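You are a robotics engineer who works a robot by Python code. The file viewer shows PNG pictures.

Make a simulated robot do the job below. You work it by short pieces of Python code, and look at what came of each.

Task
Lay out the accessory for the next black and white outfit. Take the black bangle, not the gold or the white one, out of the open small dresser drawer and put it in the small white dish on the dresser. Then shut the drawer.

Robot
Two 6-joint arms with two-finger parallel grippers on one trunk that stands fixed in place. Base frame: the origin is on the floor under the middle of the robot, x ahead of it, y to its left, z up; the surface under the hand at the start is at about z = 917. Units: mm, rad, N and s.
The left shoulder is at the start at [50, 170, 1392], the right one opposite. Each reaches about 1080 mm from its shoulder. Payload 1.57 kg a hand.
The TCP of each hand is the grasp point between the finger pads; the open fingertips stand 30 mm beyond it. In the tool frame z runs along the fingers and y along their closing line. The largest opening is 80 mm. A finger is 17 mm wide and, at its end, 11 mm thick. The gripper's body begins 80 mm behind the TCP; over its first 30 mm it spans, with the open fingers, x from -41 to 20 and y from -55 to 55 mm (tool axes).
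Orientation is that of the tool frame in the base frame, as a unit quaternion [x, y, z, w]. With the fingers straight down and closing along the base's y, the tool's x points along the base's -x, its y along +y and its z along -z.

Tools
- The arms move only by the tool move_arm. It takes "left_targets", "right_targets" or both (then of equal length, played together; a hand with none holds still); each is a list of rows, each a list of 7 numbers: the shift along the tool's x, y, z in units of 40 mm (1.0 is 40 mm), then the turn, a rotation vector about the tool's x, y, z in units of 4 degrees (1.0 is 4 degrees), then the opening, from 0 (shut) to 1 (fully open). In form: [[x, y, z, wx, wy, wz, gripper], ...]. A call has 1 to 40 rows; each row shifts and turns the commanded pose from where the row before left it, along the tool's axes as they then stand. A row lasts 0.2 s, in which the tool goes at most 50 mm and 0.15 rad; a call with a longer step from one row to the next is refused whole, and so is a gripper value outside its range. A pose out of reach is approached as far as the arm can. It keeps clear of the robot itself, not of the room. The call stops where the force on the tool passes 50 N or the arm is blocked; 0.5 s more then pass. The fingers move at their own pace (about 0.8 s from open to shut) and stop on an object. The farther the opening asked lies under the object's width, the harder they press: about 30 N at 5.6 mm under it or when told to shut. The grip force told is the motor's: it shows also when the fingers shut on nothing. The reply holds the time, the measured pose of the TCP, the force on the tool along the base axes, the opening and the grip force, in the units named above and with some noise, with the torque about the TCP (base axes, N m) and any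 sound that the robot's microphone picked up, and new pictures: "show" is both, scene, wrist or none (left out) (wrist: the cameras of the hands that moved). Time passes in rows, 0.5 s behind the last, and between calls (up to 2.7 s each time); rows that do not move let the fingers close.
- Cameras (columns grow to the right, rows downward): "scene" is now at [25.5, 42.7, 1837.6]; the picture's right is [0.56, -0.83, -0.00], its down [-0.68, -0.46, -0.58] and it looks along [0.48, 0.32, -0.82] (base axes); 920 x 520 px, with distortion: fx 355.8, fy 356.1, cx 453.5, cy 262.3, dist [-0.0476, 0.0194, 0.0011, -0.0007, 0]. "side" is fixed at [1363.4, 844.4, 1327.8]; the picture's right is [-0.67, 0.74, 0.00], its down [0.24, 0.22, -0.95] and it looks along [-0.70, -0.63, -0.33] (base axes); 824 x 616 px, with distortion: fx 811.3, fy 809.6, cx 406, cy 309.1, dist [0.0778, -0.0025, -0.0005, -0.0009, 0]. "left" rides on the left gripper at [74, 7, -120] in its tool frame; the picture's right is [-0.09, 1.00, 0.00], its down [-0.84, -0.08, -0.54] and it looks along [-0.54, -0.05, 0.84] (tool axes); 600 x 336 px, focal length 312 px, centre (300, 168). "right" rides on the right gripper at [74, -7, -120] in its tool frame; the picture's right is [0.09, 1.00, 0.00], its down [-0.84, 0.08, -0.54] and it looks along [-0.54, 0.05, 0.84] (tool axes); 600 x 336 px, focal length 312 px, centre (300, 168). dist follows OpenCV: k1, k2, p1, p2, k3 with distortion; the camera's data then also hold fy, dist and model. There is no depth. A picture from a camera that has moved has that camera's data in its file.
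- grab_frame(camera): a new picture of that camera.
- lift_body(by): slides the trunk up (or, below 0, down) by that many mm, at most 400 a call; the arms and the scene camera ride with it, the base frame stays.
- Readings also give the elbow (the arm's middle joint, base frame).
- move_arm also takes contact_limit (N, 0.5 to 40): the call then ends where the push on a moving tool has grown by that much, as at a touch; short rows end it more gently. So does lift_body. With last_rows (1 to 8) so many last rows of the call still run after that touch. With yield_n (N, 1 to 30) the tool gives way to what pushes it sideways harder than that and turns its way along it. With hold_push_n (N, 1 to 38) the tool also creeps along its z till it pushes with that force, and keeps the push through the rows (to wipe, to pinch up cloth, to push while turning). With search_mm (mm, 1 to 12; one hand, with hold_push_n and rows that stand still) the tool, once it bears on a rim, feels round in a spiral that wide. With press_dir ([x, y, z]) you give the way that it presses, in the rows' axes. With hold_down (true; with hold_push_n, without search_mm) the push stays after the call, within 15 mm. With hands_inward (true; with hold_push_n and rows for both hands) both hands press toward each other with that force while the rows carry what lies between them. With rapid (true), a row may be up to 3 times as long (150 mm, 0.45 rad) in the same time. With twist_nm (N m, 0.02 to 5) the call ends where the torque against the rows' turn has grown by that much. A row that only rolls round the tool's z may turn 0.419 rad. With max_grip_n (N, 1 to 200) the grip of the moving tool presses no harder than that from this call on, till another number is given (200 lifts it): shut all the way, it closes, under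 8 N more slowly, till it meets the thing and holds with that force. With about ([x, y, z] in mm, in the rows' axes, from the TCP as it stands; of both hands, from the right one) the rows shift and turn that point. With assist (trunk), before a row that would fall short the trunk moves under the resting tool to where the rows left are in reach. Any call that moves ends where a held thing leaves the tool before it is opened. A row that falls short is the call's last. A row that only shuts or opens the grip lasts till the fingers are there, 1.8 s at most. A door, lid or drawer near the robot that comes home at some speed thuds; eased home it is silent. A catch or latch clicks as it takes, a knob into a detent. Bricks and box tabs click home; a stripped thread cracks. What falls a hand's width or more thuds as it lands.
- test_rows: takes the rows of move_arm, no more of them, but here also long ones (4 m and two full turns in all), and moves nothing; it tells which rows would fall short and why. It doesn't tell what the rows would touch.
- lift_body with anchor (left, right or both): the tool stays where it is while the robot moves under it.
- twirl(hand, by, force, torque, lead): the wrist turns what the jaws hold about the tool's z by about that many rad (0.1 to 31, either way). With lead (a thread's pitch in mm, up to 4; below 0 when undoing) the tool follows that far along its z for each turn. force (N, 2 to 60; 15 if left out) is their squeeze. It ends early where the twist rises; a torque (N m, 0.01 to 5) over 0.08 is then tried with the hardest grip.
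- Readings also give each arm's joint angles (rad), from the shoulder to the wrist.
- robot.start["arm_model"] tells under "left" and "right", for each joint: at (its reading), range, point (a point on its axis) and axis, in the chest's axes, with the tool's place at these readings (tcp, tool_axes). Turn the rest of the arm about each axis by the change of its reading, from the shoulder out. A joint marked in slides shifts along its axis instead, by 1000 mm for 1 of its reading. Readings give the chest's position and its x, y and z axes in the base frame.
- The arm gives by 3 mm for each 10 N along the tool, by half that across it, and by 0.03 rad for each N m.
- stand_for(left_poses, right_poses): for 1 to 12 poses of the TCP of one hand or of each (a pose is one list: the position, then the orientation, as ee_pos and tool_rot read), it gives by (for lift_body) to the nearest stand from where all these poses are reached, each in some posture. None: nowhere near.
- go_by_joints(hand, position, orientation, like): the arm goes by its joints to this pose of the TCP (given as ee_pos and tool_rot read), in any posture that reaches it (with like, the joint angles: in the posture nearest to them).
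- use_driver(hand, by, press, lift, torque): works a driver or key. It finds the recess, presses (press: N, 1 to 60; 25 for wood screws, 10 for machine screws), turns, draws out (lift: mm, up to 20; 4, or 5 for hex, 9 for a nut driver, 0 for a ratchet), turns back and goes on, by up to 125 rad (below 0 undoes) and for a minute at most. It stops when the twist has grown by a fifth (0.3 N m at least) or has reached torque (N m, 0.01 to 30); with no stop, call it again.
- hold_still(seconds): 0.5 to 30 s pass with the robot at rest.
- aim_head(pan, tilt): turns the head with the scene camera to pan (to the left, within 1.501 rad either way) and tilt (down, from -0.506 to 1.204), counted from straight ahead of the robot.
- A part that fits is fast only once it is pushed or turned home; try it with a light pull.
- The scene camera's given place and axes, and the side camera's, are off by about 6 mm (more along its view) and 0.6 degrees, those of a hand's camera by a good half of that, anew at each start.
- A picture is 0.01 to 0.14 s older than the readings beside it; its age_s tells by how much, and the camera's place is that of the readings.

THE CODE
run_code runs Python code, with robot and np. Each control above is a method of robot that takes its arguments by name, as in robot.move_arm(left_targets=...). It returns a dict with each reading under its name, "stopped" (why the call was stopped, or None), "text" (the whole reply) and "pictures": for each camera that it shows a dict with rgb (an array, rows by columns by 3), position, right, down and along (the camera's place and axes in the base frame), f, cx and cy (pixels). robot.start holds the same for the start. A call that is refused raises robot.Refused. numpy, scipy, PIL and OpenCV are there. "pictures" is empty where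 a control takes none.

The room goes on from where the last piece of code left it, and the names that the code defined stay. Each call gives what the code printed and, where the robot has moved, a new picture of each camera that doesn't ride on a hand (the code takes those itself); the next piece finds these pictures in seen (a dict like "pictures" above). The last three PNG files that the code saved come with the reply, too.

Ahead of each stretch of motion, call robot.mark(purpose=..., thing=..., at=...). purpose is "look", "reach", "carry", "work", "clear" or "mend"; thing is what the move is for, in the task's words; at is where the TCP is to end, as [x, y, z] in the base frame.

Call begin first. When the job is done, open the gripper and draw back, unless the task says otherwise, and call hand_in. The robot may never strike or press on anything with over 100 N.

Request:
begin()

```text
The code runs in /workdir/runs/start0.
t: 0.0
left_ee_pos: [793.3, 170.4, 1170.7]
left_tool_rot: [0.0, 1.0, 0.0, 0.0]
left_ft_force: [0.3, 0.5, -0.5]
left_moment: [-0.03, 0.04, -0.01]
left_opening: 79.9
left_grasp_force: 0.0
left_joint angles: [0.0, 0.0, 0.145, 0.197, 0.0, -1.569, 0.0]
left_elbow: [690.0, 167.9, 1390.7]
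right_ee_pos: [649.6, -92.5, 1170.3]
right_tool_rot: [0.0, 1.0, 0.001, -0.001]
right_ft_force: [-0.1, 0.3, 0.4]
right_moment: [-0.01, 0.0, 0.0]
right_opening: 79.7
right_grasp_force: 0.1
right_joint angles: [-0.129, 0.0, 0.099, 0.103, 0.0, -1.571, 0.129]
right_elbow: [548.6, -107.0, 1392.5]
trunk travel left (down, up): [-897.0, 73.0]
chest position: [2.5, 0.7, 1391.2]
chest axes: [[1.0, 0.0, -0.0016], [0.0, 1.0, -0.0001], [0.0016, 0.0001, 1.0]]
head pan, tilt: [0.597, 0.956]
at 0 s; pictures: scene, side
```

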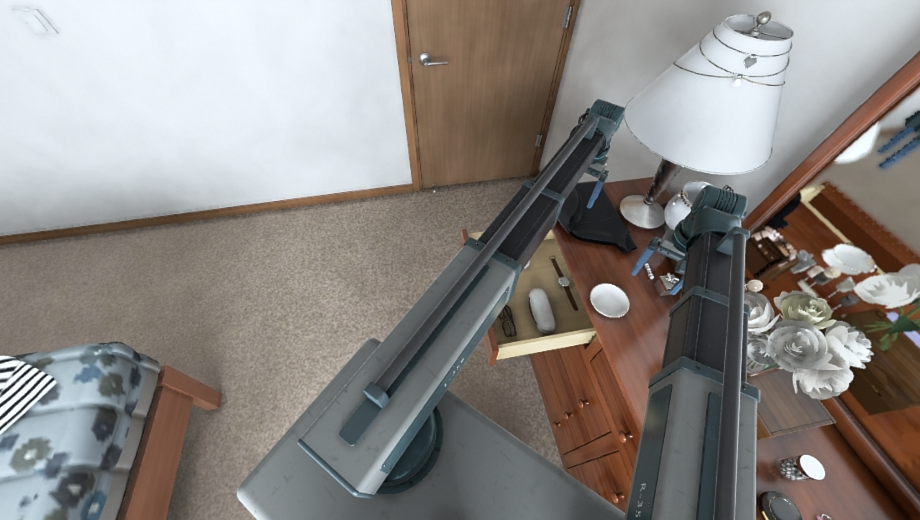

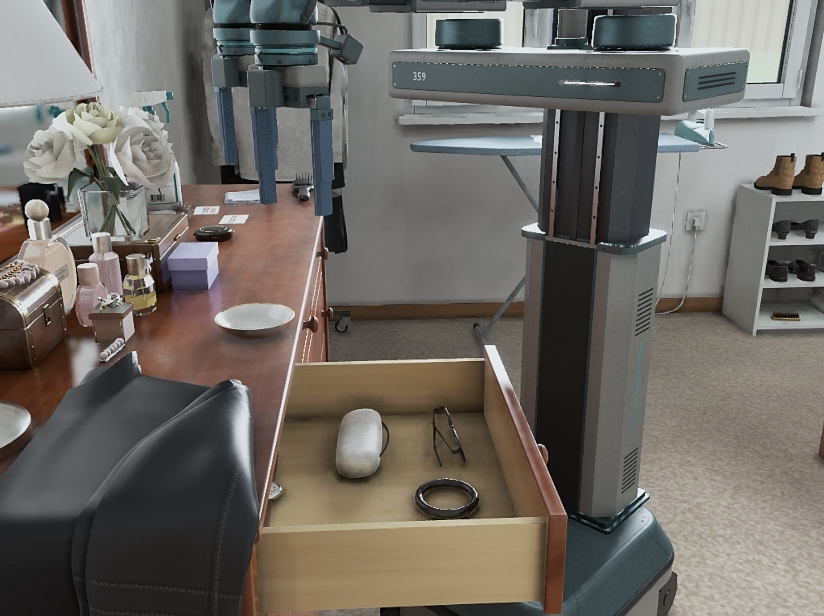

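```python
from PIL import Image
import cv2, json
print({k:(v if k not in('pictures','text') else '..') for k,v in robot.start.items()})
P={}
for c in ['scene','side','left','right']:
    r=robot.grab_frame(camera=c)
    P[c]=r['pictures'][c]
    print(c,{k:v for k,v in P[c].items() if k!='rgb'})
def save(img,name,s=2,box=None):
    im=Image.fromarray(np.asarray(img).astype(np.uint8))
    if box: im=im.crop(box)
    im=im.resize((int(im.width*s),int(im.height*s)),Image.LANCZOS); im.save(name)
save(P['left']['rgb'],'l.png');save(P['right']['rgb'],'r.png');save(P['scene']['rgb'],'s.png',4,(440,170,720,400))
```

```text
{'stopped': None, 'text': '..', 't': 0.0, 'left_ee_pos': [793.3, 170.4, 1170.7], 'left_tool_rot': [0.0, 1.0, 0.0, 0.0], 'left_ft_force': [0.3, 0.5, -0.5], 'left_moment': [-0.03, 0.04, -0.01], 'left_opening': 79.9, 'left_grasp_force': 0.0, 'left_joint angles': [0.0, 0.0, 0.145, 0.197, 0.0, -1.569, 0.0], 'left_elbow': [690.0, 167.9, 1390.7], 'right_ee_pos': [649.6, -92.5, 1170.3], 'right_tool_rot': [0.0, 1.0, 0.001, -0.001], 'right_ft_force': [-0.1, 0.3, 0.4], 'right_moment': [-0.01, 0.0, 0.0], 'right_opening': 79.7, 'right_grasp_force': 0.1, 'right_joint angles': [-0.129, 0.0, 0.099, 0.103, 0.0, -1.571, 0.129], 'right_elbow': [548.6, -107.0, 1392.5], 'trunk travel left (down, up)': [-897.0, 73.0], 'chest position': [2.5, 0.7, 1391.2], 'chest axes': [[1.0, 0.0, -0.0016], [0.0, 1.0, -0.0001], [0.0016, 0.0001, 1.0]], 'head pan, tilt': [0.597, 0.956], 'pictures': '..', 'arm_model': {'left': {'at': [-0.00017, 0.0, 0.14486, 0.1967, -0.00052, -1.5687, 0.00035], 'range': [[-1.8675, 1.8675], [0.0, 0.0], [0.0, 0.24435], [0.0, 0.24435], [-2.86234, 2.86234], [-2.00713, 2.00713], [-3.00197, 3.00197]], 'point': [[48.0, 169.8, -109.2], [47.8, 169.8, 0.8], [472.7, 169.8, 1.5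], [689.3, 169.7, 1.8], [689.3, 169.7, 1.8], [789.3, 169.7, 2.0], [789.6, 169.8, -63.0]], 'axis': [[-0.0016, -0.0001, 1.0], [0.0, 0.0, 0.0], [1.0, -0.0001, 0.0016], [1.0, -0.0001, 0.0016], [-1.0, 0.0001, -0.0016], [-0.0001, -1.0, -0.0007], [-0.0036, -0.0007, 1.0]], 'slides': [False, False, True, True, False, False, False], 'tcp': [790.1, 169.9, -218.0], 'tool_axes': [[-1.0, -0.0002, -0.0036], [-0.0002, 1.0, 0.0007], [0.0036, 0.0007, -1.0]]}, 'right': {'at': [-0.12881, 0.00017, 0.10001, 0.10297, -0.00017, -1.57027, 0.12881], 'range': [[-1.8675, 1.8675], [0.0, 0.0], [0.0, 0.24435], [0.0, 0.24435], [-2.86234, 2.86234], [-2.00713, 2.00713], [-3.00197, 3.00197]], 'point': [[48.0, -170.2, -109.2], [47.8, -170.2, 0.8], [424.6, -121.4, 1.4], [546.5, -105.6, 1.6], [546.5, -105.6, 1.6], [645.7, -92.8, 1.7], [645.8, -92.8, -63.3]], 'axis': [[0.0016, 0.0001, -1.0], [0.0, 0.0, 0.0], [0.9917, 0.1284, 0.0016], [0.9917, 0.1284, 0.0016], [0.9917, 0.1284, 0.0016], [0.1284, -0.9917, 0.0002], [0.0021, 0.0001, -1.0]], 'slides': [False, False, True, True, False, False, False], 'tcp': [646.1, -92.8, -218.3], 'tool_axes': [[-1.0, 0.0001, -0.0021], [0.0001, 1.0, 0.0001], [0.0021, 0.0001, -1.0]]}}}
scene {'position': array([  25.5,   42.7, 1837.6]), 'right': array([ 5.615e-01, -8.275e-01, -8.000e-04]), 'down': array([-0.677 , -0.4588, -0.5754]), 'along': array([ 0.4758,  0.3236, -0.8179]), 'f': 355.8, 'cx': 453.5, 'cy': 262.3, 'fy': 356.1, 'dist': array([-0.0476,  0.0194,  0.0011, -0.0007,  0.    ]), 'model': 'radial', 'age_s': 0.021}
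side {'position': array([1363.4,  844.4, 1327.8]), 'right': array([-0.6683,  0.7439,  0.    ]), 'down': array([ 0.242 ,  0.2174, -0.9456]), 'along': array([-0.7034, -0.632 , -0.3253]), 'f': 811.3, 'cx': 406.0, 'cy': 309.1, 'fy': 809.6, 'dist': array([ 0.0778, -0.0025, -0.0005, -0.0009,  0.    ]), 'model': 'radial', 'age_s': 0.029}
left {'position': array([ 720.8,  176.6, 1291.3]), 'right': array([9.090e-02, 9.959e-01, 4.000e-04]), 'down': array([ 0.8359, -0.0765,  0.5435]), 'along': array([ 0.5412, -0.0491, -0.8394]), 'f': 311.7, 'cx': 300.0, 'cy': 168.0, 'age_s': 0.03}
right {'position': array([ 576.4,  -98.8, 1291.3]), 'right': array([-9.120e-02,  9.959e-01,  2.000e-04]), 'down': array([0.8376, 0.0766, 0.541 ]), 'along': array([ 0.5387,  0.0495, -0.841 ]), 'f': 311.7, 'cx': 300.0, 'cy': 168.0, 'age_s': 0.039}
at 0 s; pictures: l.png, r.png, s.png
```

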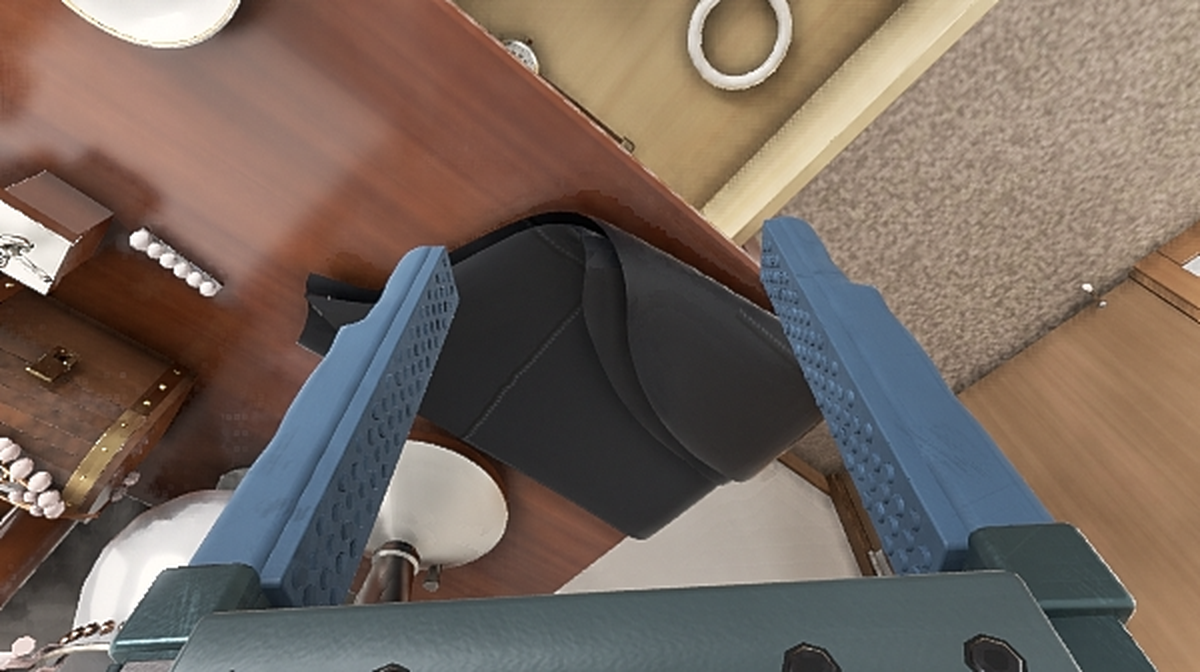

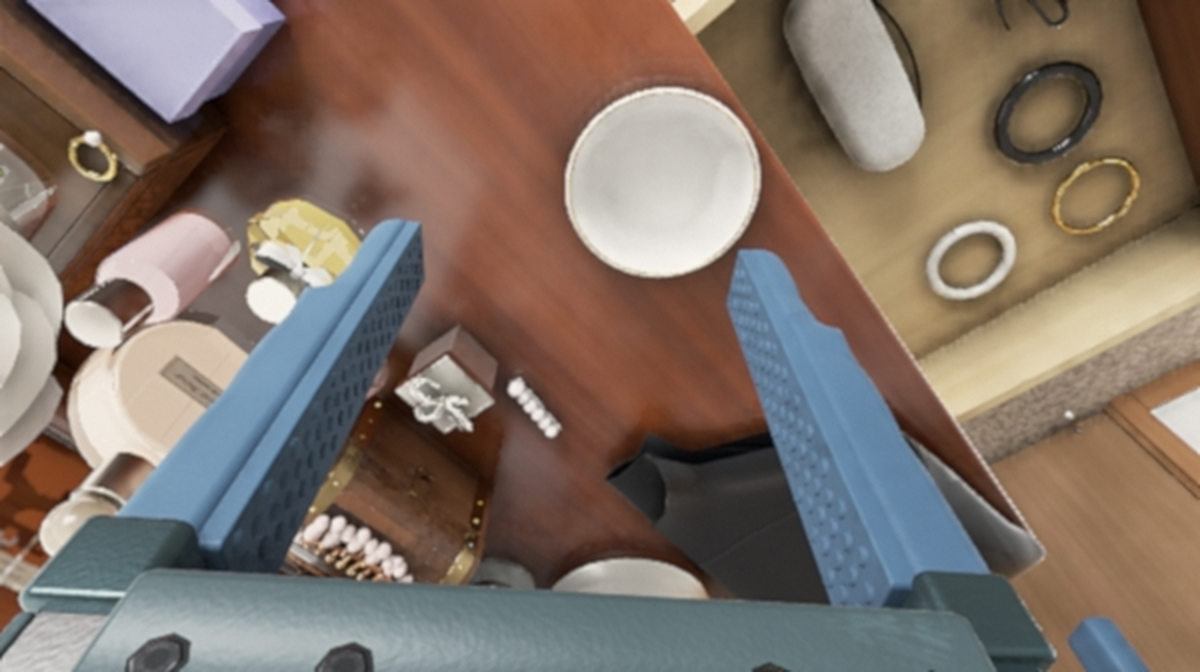

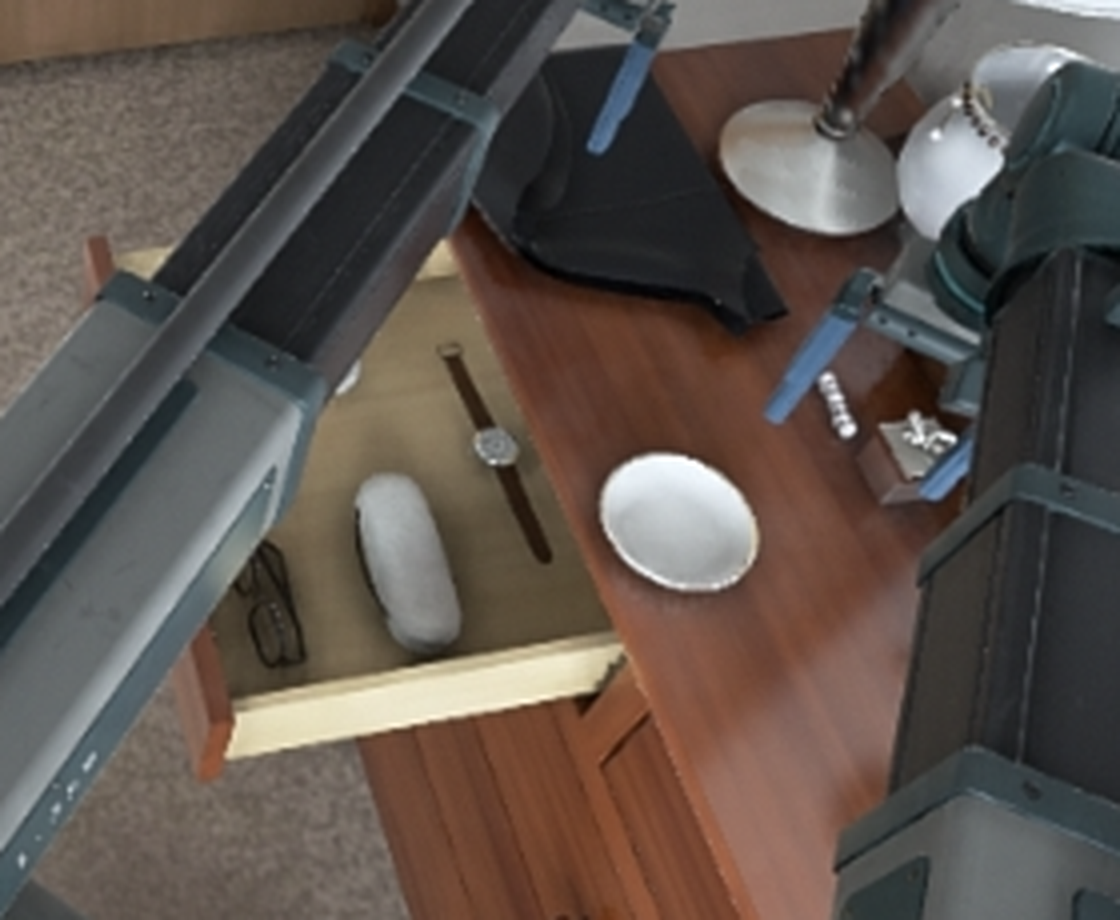

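```python
save(P['side']['rgb'],'a.png',3,(200,280,600,616));save(P['right']['rgb'],'b.png',4,(270,0,600,240));save(P['scene']['rgb'],'c.png',2)
```

```text
at 0 s; pictures: a.png, b.png, c.png
```

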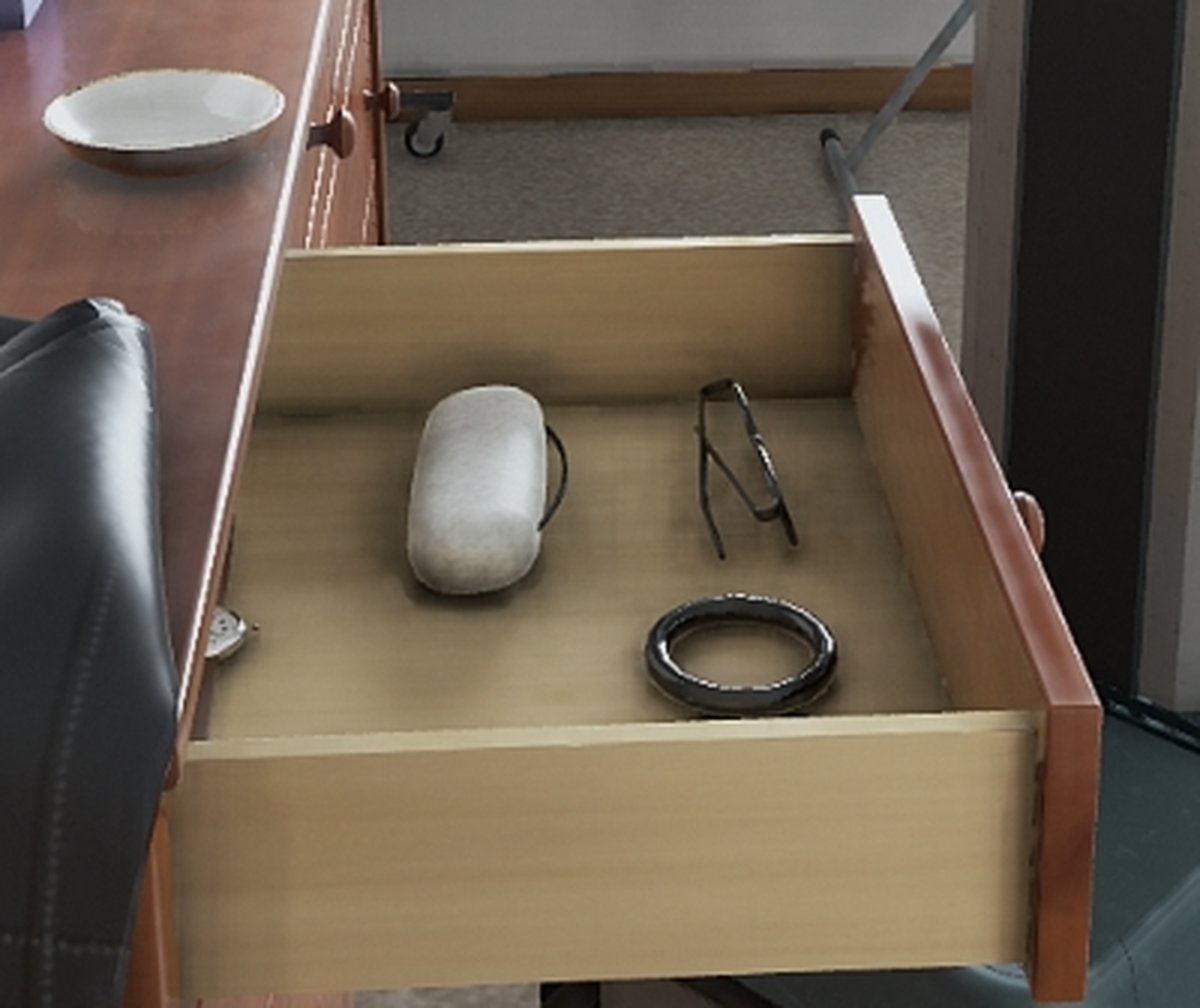

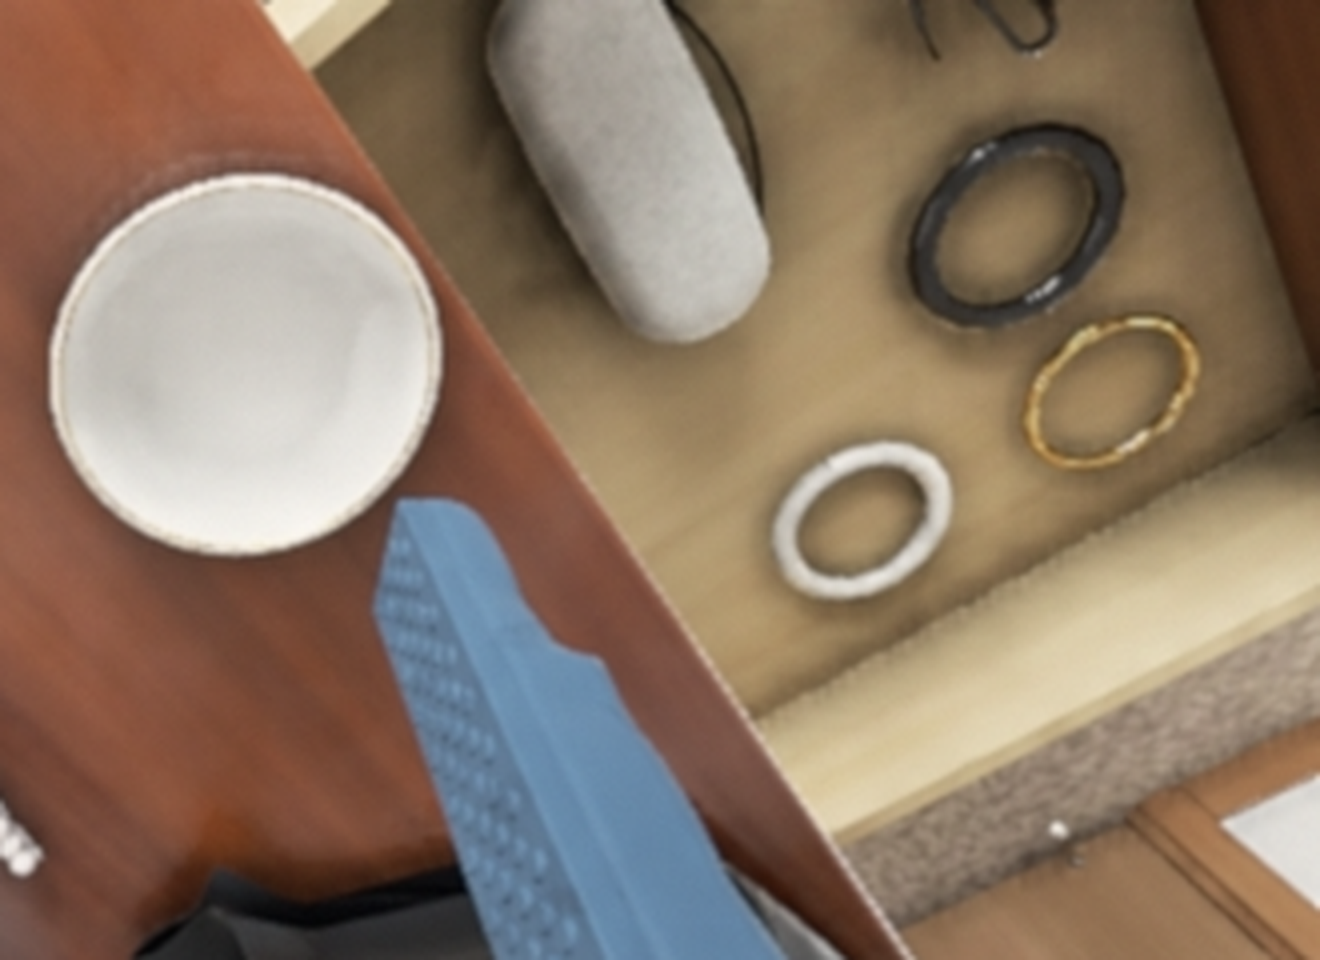

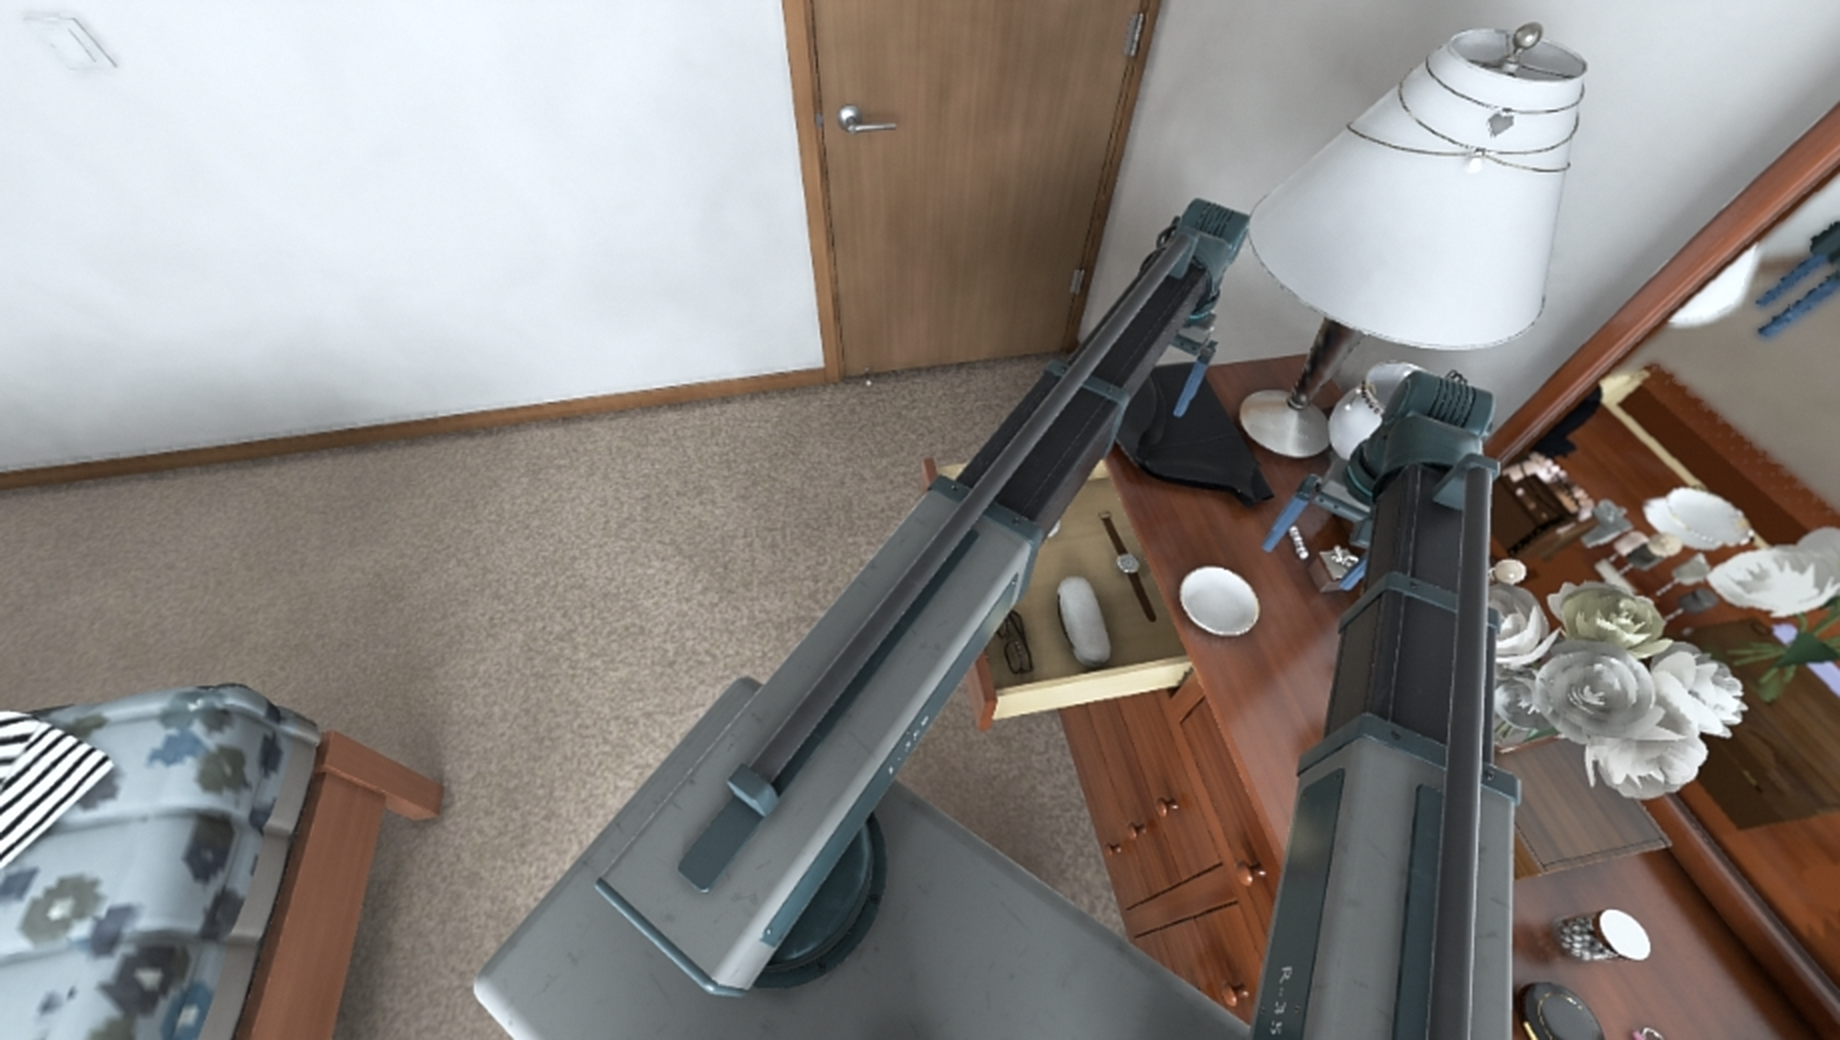

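```python
from scipy.spatial.transform import Rotation as R
np.set_printoptions(precision=1,suppress=True)
def ray(p,u,v):
    if 'dist' in p:
        K=np.array([[p['f'],0,p['cx']],[0,p.get('fy',p['f']),p['cy']],[0,0,1.]])
        x,y=cv2.undistortPoints(np.array([[[u,v]]],float),K,np.array(p['dist'],float))[0,0]
    else: x,y=(u-p['cx'])/p['f'],(v-p['cy'])/p['f']
    d=np.array(p['along'])+x*np.array(p['right'])+y*np.array(p['down'])
    return np.array(p['position'],float),d/np.linalg.norm(d)
def onz(p,u,v,z):
    o,d=ray(p,u,v); return o+d*(z-o[2])/d[2]
def tri(*obs):
    A=np.zeros((3,3));b=np.zeros(3);rs=[]
    for p,u,v in obs:
        o,d=ray(p,u,v);M=np.eye(3)-np.outer(d,d);A+=M;b+=M@o;rs.append((o,M))
    X=np.linalg.solve(A,b)
    return X,np.array([np.linalg.norm(M@(X-o)) for o,M in rs])
def proj(p,X):
    X=np.atleast_2d(np.array(X,float))-p['position']
    c=np.stack([X@p['right'],X@p['down'],X@p['along']],1)
    K=np.array([[p['f'],0,p['cx']],[0,p.get('fy',p['f']),p['cy']],[0,0,1.]])
    return cv2.projectPoints(c,np.zeros(3),np.zeros(3),K,np.array(p.get('dist',np.zeros(5)),float))[0][:,0]
S,D,L,Rr=P['scene'],P['side'],P['left'],P['right']
sd=lambda u,v:(D,200+u/3,280+v/3)
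sc=lambda u,v:(S,440+u/4,170+v/4)
rr=lambda u,v:(Rr,270+u/4,v/4)
ll=lambda u,v:(L,u/2,v/2)
print('black',tri(sd(741,651),rr(1018,225)))
print('white',tri(ll(739,36),rr(863,520)))
print('dish',tri(sd(164,108),rr(246,363),sc(680,521)))
print('watch',tri(sd(222,630),ll(518,58),sc(494,447)))
print('case',tri(sd(478,480),sc(408,560)))
print('front top near robot outer',tri(sd(885,196),sc(213,718)))
print('front top near robot inner',tri(sd(853,197),sc(232,714)))
print('front top far outer',tri(sd(1100,706),sc(85,240)))
print('front top far inner',tri(sd(1047,706),sc(105,237)))
for z in (780,790,800):
    print(z,'black',onz(*rr(1018,225),z),onz(*sd(741,651),z),'gold',onz(*rr(1112,393),z))
print('edge',[onz(*a,917) for a in (rr(262,0),rr(910,955),ll(452,0),ll(745,250),sc(447,240),sc(750,915),sd(328,0),sd(180,760))])
```

```text
black (array([662. , 280.1, 764.8]), array([3.3, 3.3]))
white (array([800.7, 277.8, 753.9]), array([2.5, 2.5]))
dish (array([691.6, -51.7, 939.6]), array([0.9, 0.9, 0.8]))
watch (array([796.4, 101.5, 765.4]), array([3.7, 4.2, 7.1]))
case (array([645.2, 109. , 779.4]), array([1.2, 1.2]))
front top near robot outer (array([401.9, 163.7, 866.1]), array([1.5, 1.5]))
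front top near robot inner (array([412.9, 152.9, 865.7]), array([0.3, 0.3]))
front top far outer (array([725.2, 487. , 861.4]), array([1.8, 1.8]))
front top far inner (array([737.8, 474. , 861.8]), array([2., 2.]))
780 black [661.7 266.5 780. ] [677.4 296.2 780. ] gold [724.5 339.6 780. ]
790 black [660.1 259.4 790. ] [689.9 306.3 790. ] gold [721.6 331.  790. ]
800 black [658.4 252.2 800. ] [702.5 316.3 800. ] gold [718.8 322.4 800. ]
edge [array([601.8, -58.6, 917. ]), array([926.2, 265. , 917. ]), array([743.6,  95.9, 917. ]), array([903.8, 255.7, 917. ]), array([859.2, 206.1, 917. ]), array([ 459.9, -192.5,  917. ]), array([ 471.5, -182.4,  917. ]), array([999.9, 349.4, 917. ])]
at 0 s; pictures: none, as the robot has not moved
```

```python
U=np.array([1,1,0])/2**.5;N=np.array([-1,1,0])/2**.5
un=lambda X:np.array([X@U,X@N,X[2]])
def circ(pts):
    pts=np.array(pts)[:,:2];A=np.c_[2*pts,np.ones(len(pts))];s=np.linalg.lstsq(A,(pts**2).sum(1),rcond=None)[0]
    r=np.sqrt(s[2]+s[0]**2+s[1]**2);return s[:2],r,np.std(np.linalg.norm(pts-s[:2],axis=1))
out=[(909,255),(930,195),(980,143),(1055,122),(1105,140),(1125,190),(1100,255),(1050,303),(980,328),(930,310)]
inn=[(936,250),(960,195),(1000,163),(1045,148),(1085,165),(1095,195),(1075,250),(1030,290),(985,303),(948,287)]
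print('outer',circ([onz(*rr(*a),762) for a in out]),'inner',circ([onz(*rr(*a),762) for a in inn]))
print('side outer',np.linalg.norm(onz(*sd(644,655),762)-onz(*sd(838,655),762)),'inner',np.linalg.norm(onz(*sd(669,655),762)-onz(*sd(815,655),762)))
rim=[(49,370),(90,255),(170,190),(260,172),(370,212),(442,345),(400,475),(320,538),(230,555),(110,505)]
print('dish',circ([onz(*rr(*a),939.6) for a in rim]))
print('dish side',np.linalg.norm(onz(*sd(43,118),939.6)-onz(*sd(285,100),939.6)))
print('far end dresser',un(onz(D,325,183,917)),un(onz(D,185,185,917)))
print('near end',un(onz(Rr,1045/2,556/2,917)))
print('platform corner',tri((S,750/2,678/2),(D,677,53)),tri((S,475/2,985/2),(D,749,52)))
print('glasses',un(onz(*rr(1035,55),760)),un(onz(*rr(938,58),760)),'gold',un(onz(*rr(1112,393),758)),'black',un(onz(*rr(1018,225),762)),'white',un(onz(*rr(863,520),760)),'case end',un(onz(*rr(720,330),775)))
for rows in ([[0,0,0.5,0,0,0,1]],[[0,0,1,0,0,0,1]]*4,[[0,0,9,0,0,0,1]]):
    print(robot.test_rows(right_targets=rows)['text'])
print(robot.test_rows(right_targets=[[0,0,1,0,0,0,1]]*4,left_targets=[[0,0,1,0,0,0,1]]*4)['text'])
print(robot.stand_for(right_poses=[[662,280,790,0,1,0,0]]))
```

```text
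outer (array([666.1, 278.5]), np.float64(41.14662861293337), np.float64(0.4568879502293228)) inner (array([666. , 278.6]), np.float64(30.327670920733283), np.float64(0.3910992543756028))
side outer 82.33216176528614 inner 61.96302591732907
dish (array([697.5, -51. ]), np.float64(57.08777203412752), np.float64(0.41662421700163255))
dish side 113.05395293978518
far end dresser [-740.7 -473.3  917. ] [-719.7 -857.1  917. ]
near end [ 971.6 -470.   917. ]
platform corner (array([ 143.6,  284.4, 1288.8]), array([4.2, 4.2])) (array([-123.7,  291.8, 1283.2]), array([1.7, 1.7]))
glasses [ 608.7 -245.2  760. ] [ 585.9 -274.3  760. ] gold [ 770.3 -263.4  758. ] black [ 667.6 -272.5  762. ] white [ 758.6 -373.3  760. ] case end [ 622.9 -387.9  775. ]
right hand would fall short: row 1 (row 1: the arm can't take that pose from this posture; short by 20.0 mm and 0.0 rad; no clear posture reaches the last pose from here; with assist the robot looks for a place from which the rows are in reach)
right hand would fall short: row 1, 2, 3, 4 (row 1: the arm can't take that pose from this posture; short by 39.0 mm and 0.0 rad; no clear posture reaches the last pose from here; with assist the robot looks for a place from which the rows are in reach)
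right hand would fall short: row 1 (row 1: the arm can't take that pose from this posture; short by 359.0 mm and 0.0 rad; no clear posture reaches the last pose from here; with assist the robot looks for a place from which the rows are in reach)
left hand would fall short: row 1, 2, 3, 4 (row 1: the arm can't take that pose from this posture; short by 39.0 mm and 0.0 rad; no clear posture reaches the last pose from here; with assist the robot looks for a place from which the rows are in reach)
right hand would fall short: row 1, 2, 3, 4 (row 1: the arm can't take that pose from this posture; short by 39.0 mm and 0.0 rad; no clear posture reaches the last pose from here; with assist the robot looks for a place from which the rows are in reach)
{'stopped': None, 'text': 'by: None', 'by': None, 'pictures': {}}
at 0 s; pictures: scene, side
```

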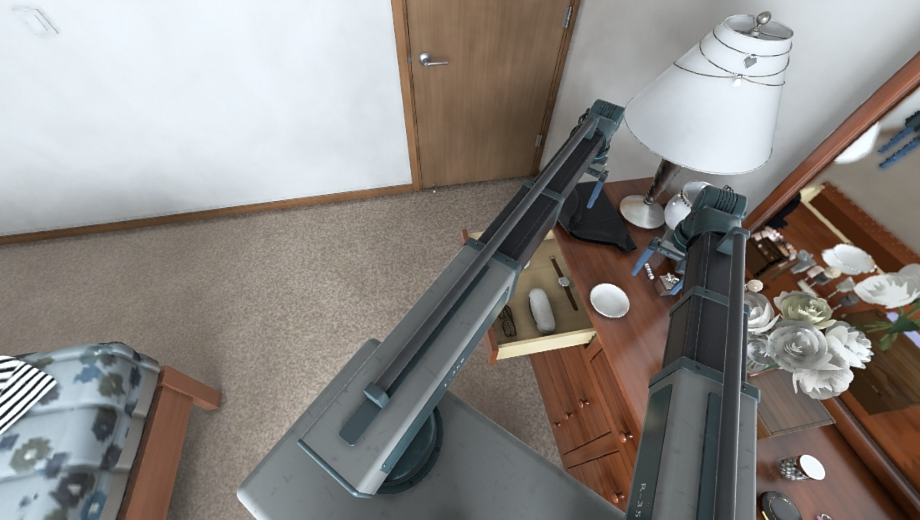

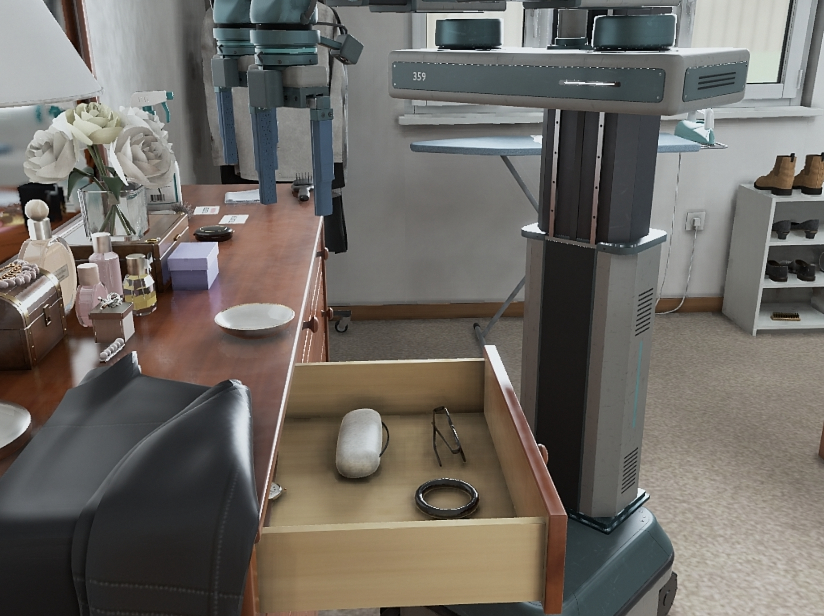

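```python
Z=np.array([0,0,1.])
xy=lambda u,n,z=0:u*U+n*N+z*Z
R0=R.from_quat([0,1,0,0])
def down(yaw): return R.from_euler('z',yaw,degrees=True)*R0
LW=220.0
st=robot.start
def pose(h,s=None):
    s=s or st
    return np.array(s[h+'_ee_pos'],float),R.from_quat(s[h+'_tool_rot'])
def rows_from(p0,r0,seq):
    rows=[];p,r=p0,r0
    for q,rq,g in seq:
        rows.append([*(r.inv().apply(q-p)/40),*((r.inv()*rq).as_rotvec()/np.radians(4)),float(np.clip(g,0,1))]);p,r=q,rq
    return [[float(x) for x in a] for a in rows]
def glide(h,tcp_xy,r1,g0,g1,n,bow=None):
    "level move of the wrist, smooth in time; the TCP ends over tcp_xy"
    p0,r0=pose(h);w0=p0-LW*r0.apply(Z)
    w1=np.array([tcp_xy[0],tcp_xy[1],0.])-LW*r1.apply(Z);w1[2]=w0[2]
    rv=(r1*r0.inv()).as_rotvec();seq=[]
    for i in range(1,n+1):
        t=i/n;s=3*t*t-2*t**3
        r=R.from_rotvec(rv*s)*r0;w=w0+(w1-w0)*s
        if bow is not None: w=w+np.array(bow)*4*s*(1-s)
        seq.append((w+LW*r.apply(Z),r,g0+(g1-g0)*s))
    return rows_from(p0,r0,seq),seq[-1][0]
print('knob',[un(o+d*((628-o@U)/(d@U))) for o,d in (ray(*sd(1044,522)),ray(*sd(1022,492)))])
print('bed corner',onz(S,165,370,550),'lamp base',onz(S,642,212,925))
RL=R.from_rotvec(-U*np.radians(40))*down(-45)
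print(RL.as_matrix().T*10)
rl,el=glide('left',xy(628,-80),RL,1,0,18)
rr_,er=glide('right',xy(667,-308),down(45),1,0.45,18)
print(el,er,np.abs(np.linalg.norm(np.array(rl)[:,:3],axis=1)).max()*40)
print(robot.test_rows(left_targets=rl,right_targets=rr_)['text'])
```

```text
knob [array([ 628. , -131.4,  802.4]), array([ 628. , -141.7,  817.2])]
bed corner [-232.4 1166.8  550. ] lamp base [1110.7  -25.9  925. ]
[[-5.4  5.4 -6.4]
 [ 7.1  7.1  0. ]
 [ 4.5 -4.5 -7.7]]
[ 500.6  387.5 1222.2] [ 689.4  253.9 1170.3] 30.28956788369015
every row is in reach
at 0 s; pictures: scene, side
```

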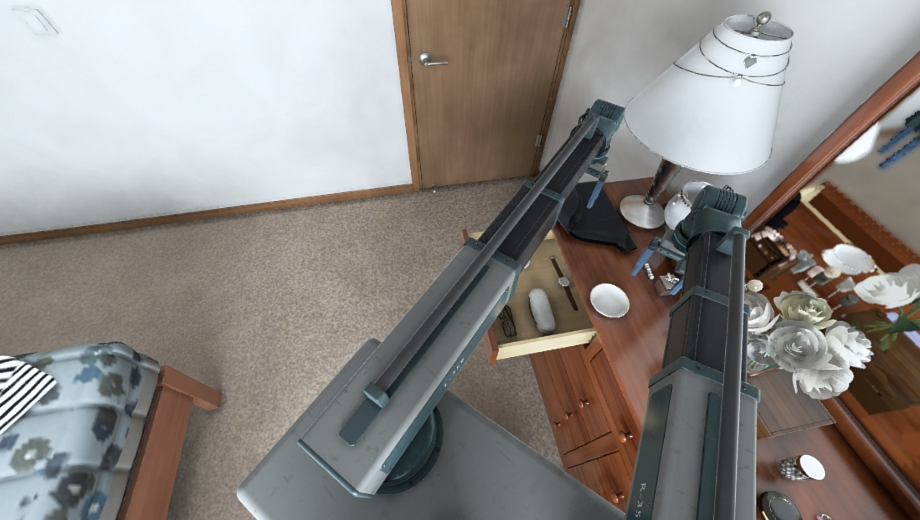

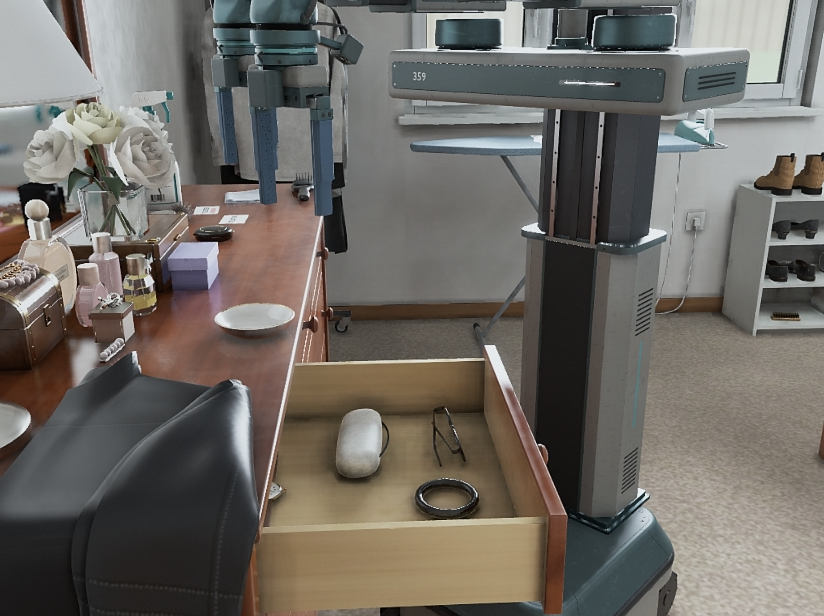

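```python
def show(s):
    global st
    st=s
    for k in ('stopped','t','left_ee_pos','left_tool_rot','left_ft_force','left_opening','right_ee_pos','right_tool_rot','right_ft_force','right_opening','right_grasp_force','chest position','left_joint angles','right_joint angles'):
        print(k,s.get(k))
    for k in s:
        if 'sound' in k or 'hear' in k: print(k,s[k])
def grab(*cs): return {c:robot.grab_frame(camera=c)['pictures'][c] for c in cs}
rl,el=glide('left',xy(628,-72),RL,1,0,16)
rr_,er=glide('right',xy(667,-308),down(45),1,0.45,16)
robot.mark(purpose='reach',thing='black bangle',at=[689,254,788])
show(robot.move_arm(left_targets=rl,right_targets=rr_))
P1=grab('left','right','side','scene')
save(P1['left']['rgb'],'l.png');save(P1['right']['rgb'],'r.png')
```

```text
stopped None
t 3.8
left_ee_pos [495.9, 394.8, 1222.6]
left_tool_rot [0.359, 0.868, -0.129, 0.316]
left_ft_force [-0.3, 0.2, -1.1]
left_opening 0.1
right_ee_pos [690.9, 254.4, 1171.4]
right_tool_rot [-0.38, 0.925, -0.003, -0.001]
right_ft_force [-0.4, 0.6, -0.2]
right_opening 35.9
right_grasp_force 0.0
chest position [1.1, 1.3, 1391.9]
left_joint angles [0.752, 0.0, 0.012, 0.059, 0.698, -1.546, -1.548]
right_joint angles [-0.586, 0.0, 0.182, 0.185, -0.003, -1.573, -0.194]
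at 4 s; pictures: scene, side, l.png, r.png
```

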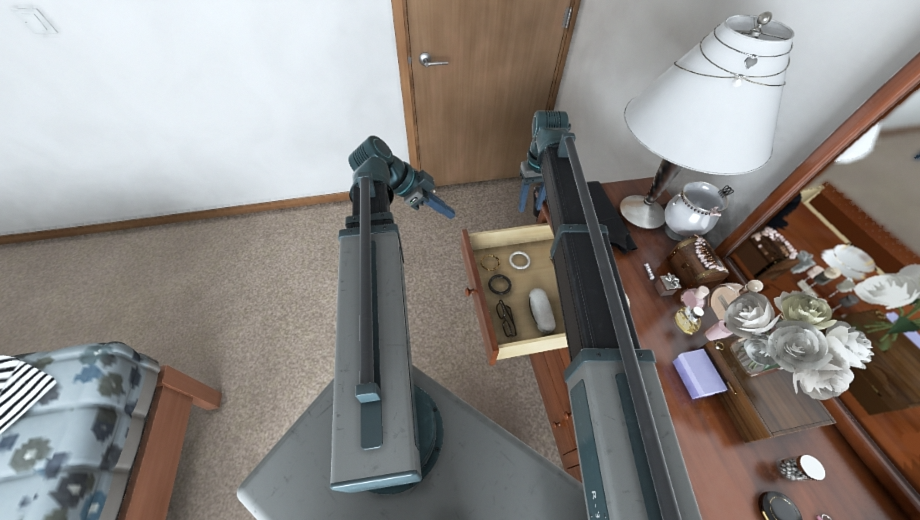

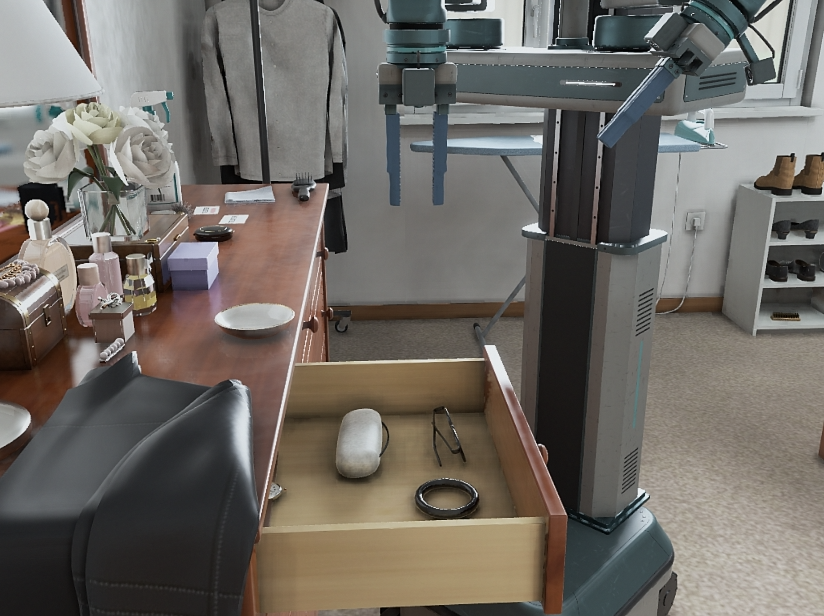

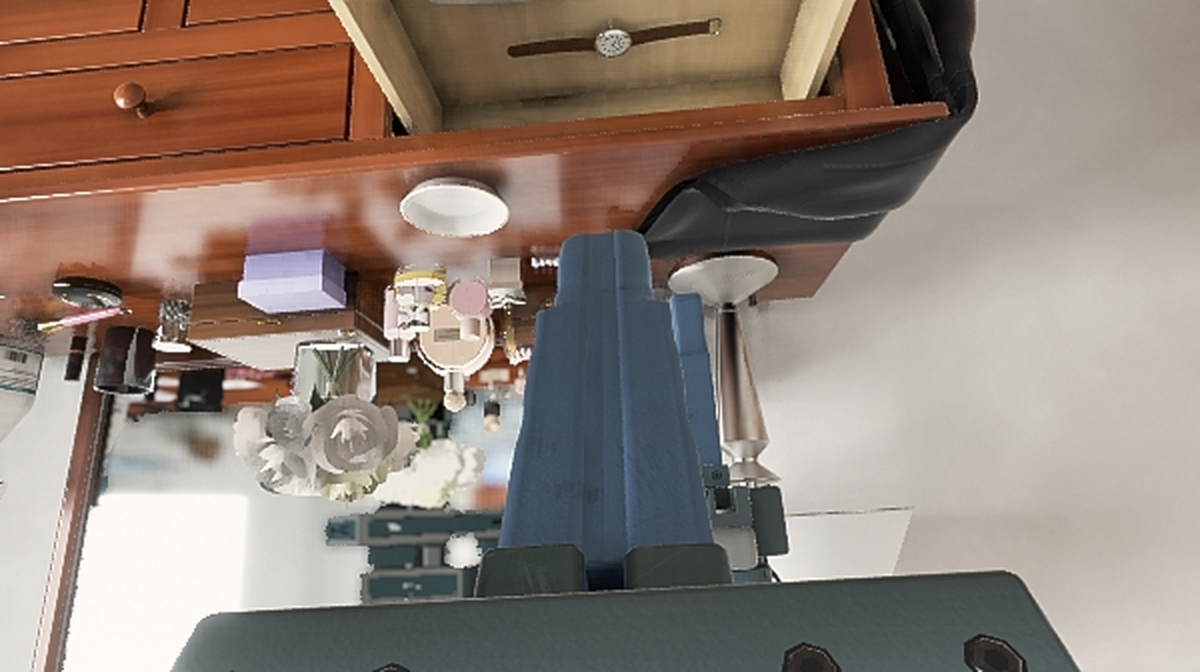

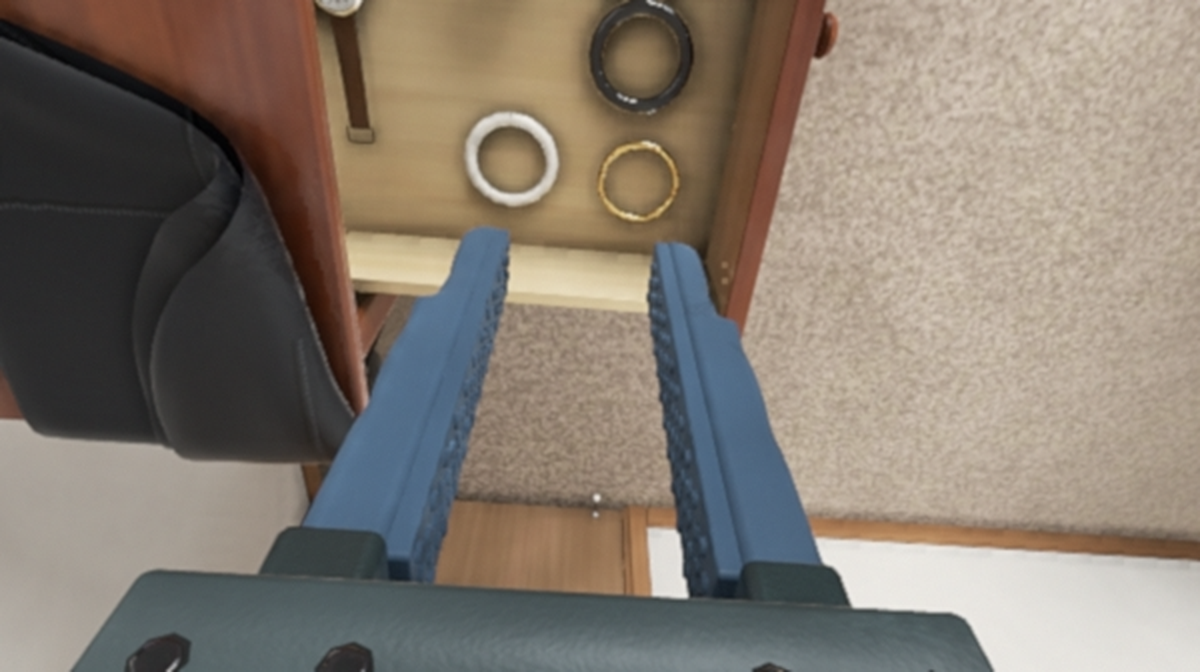

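```python
X,e=tri((P1['right'],641/2,54/2),rr(1018,225),(P1['scene'],499.5,284.5));print(un(X),e)
X,e=tri((P1['right'],511/2,159/2),rr(863,520));print('white',un(X),e)
X,e=tri((P1['right'],638/2,181/2),rr(1112,393));print('gold',un(X),e)
X,e=tri((P1['right'],838/2,35/2),(P1['scene'],465,292),sd(1044,522));print('knob',un(X),e)
if un(X)[1]<-115:
    show(robot.lift_body(by=-305))
    P2=grab('left','right','side','scene')
    save(P2['left']['rgb'],'l.png');save(P2['right']['rgb'],'r.png');save(P2['side']['rgb'],'a.png',3,(250,280,650,616))
```

```text
[ 669.8 -273.3  757.8] [3.6 2.3 1.6]
white [ 759.9 -375.5  760.9] [2.8 2.8]
gold [ 770.6 -265.5  759.3] [2. 2.]
knob [ 637.5 -138.   805.2] [5.1 1.9 4.9]
stopped None
t 7.6
left_ee_pos [494.8, 393.1, 916.9]
left_tool_rot [0.36, 0.868, -0.13, 0.316]
left_ft_force [0.1, -0.1, 0.8]
left_opening 0.1
right_ee_pos [689.6, 255.4, 865.4]
right_tool_rot [-0.38, 0.925, -0.002, 0.0]
right_ft_force [-0.9, -0.8, -0.5]
right_opening 35.9
right_grasp_force 0.2
chest position [0.6, 1.0, 1086.1]
left_joint angles [0.752, 0.0, 0.012, 0.059, 0.696, -1.546, -1.546]
right_joint angles [-0.586, 0.0, 0.182, 0.185, -0.003, -1.573, -0.194]
at 8 s; pictures: scene, side, l.png, r.png, a.png
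```

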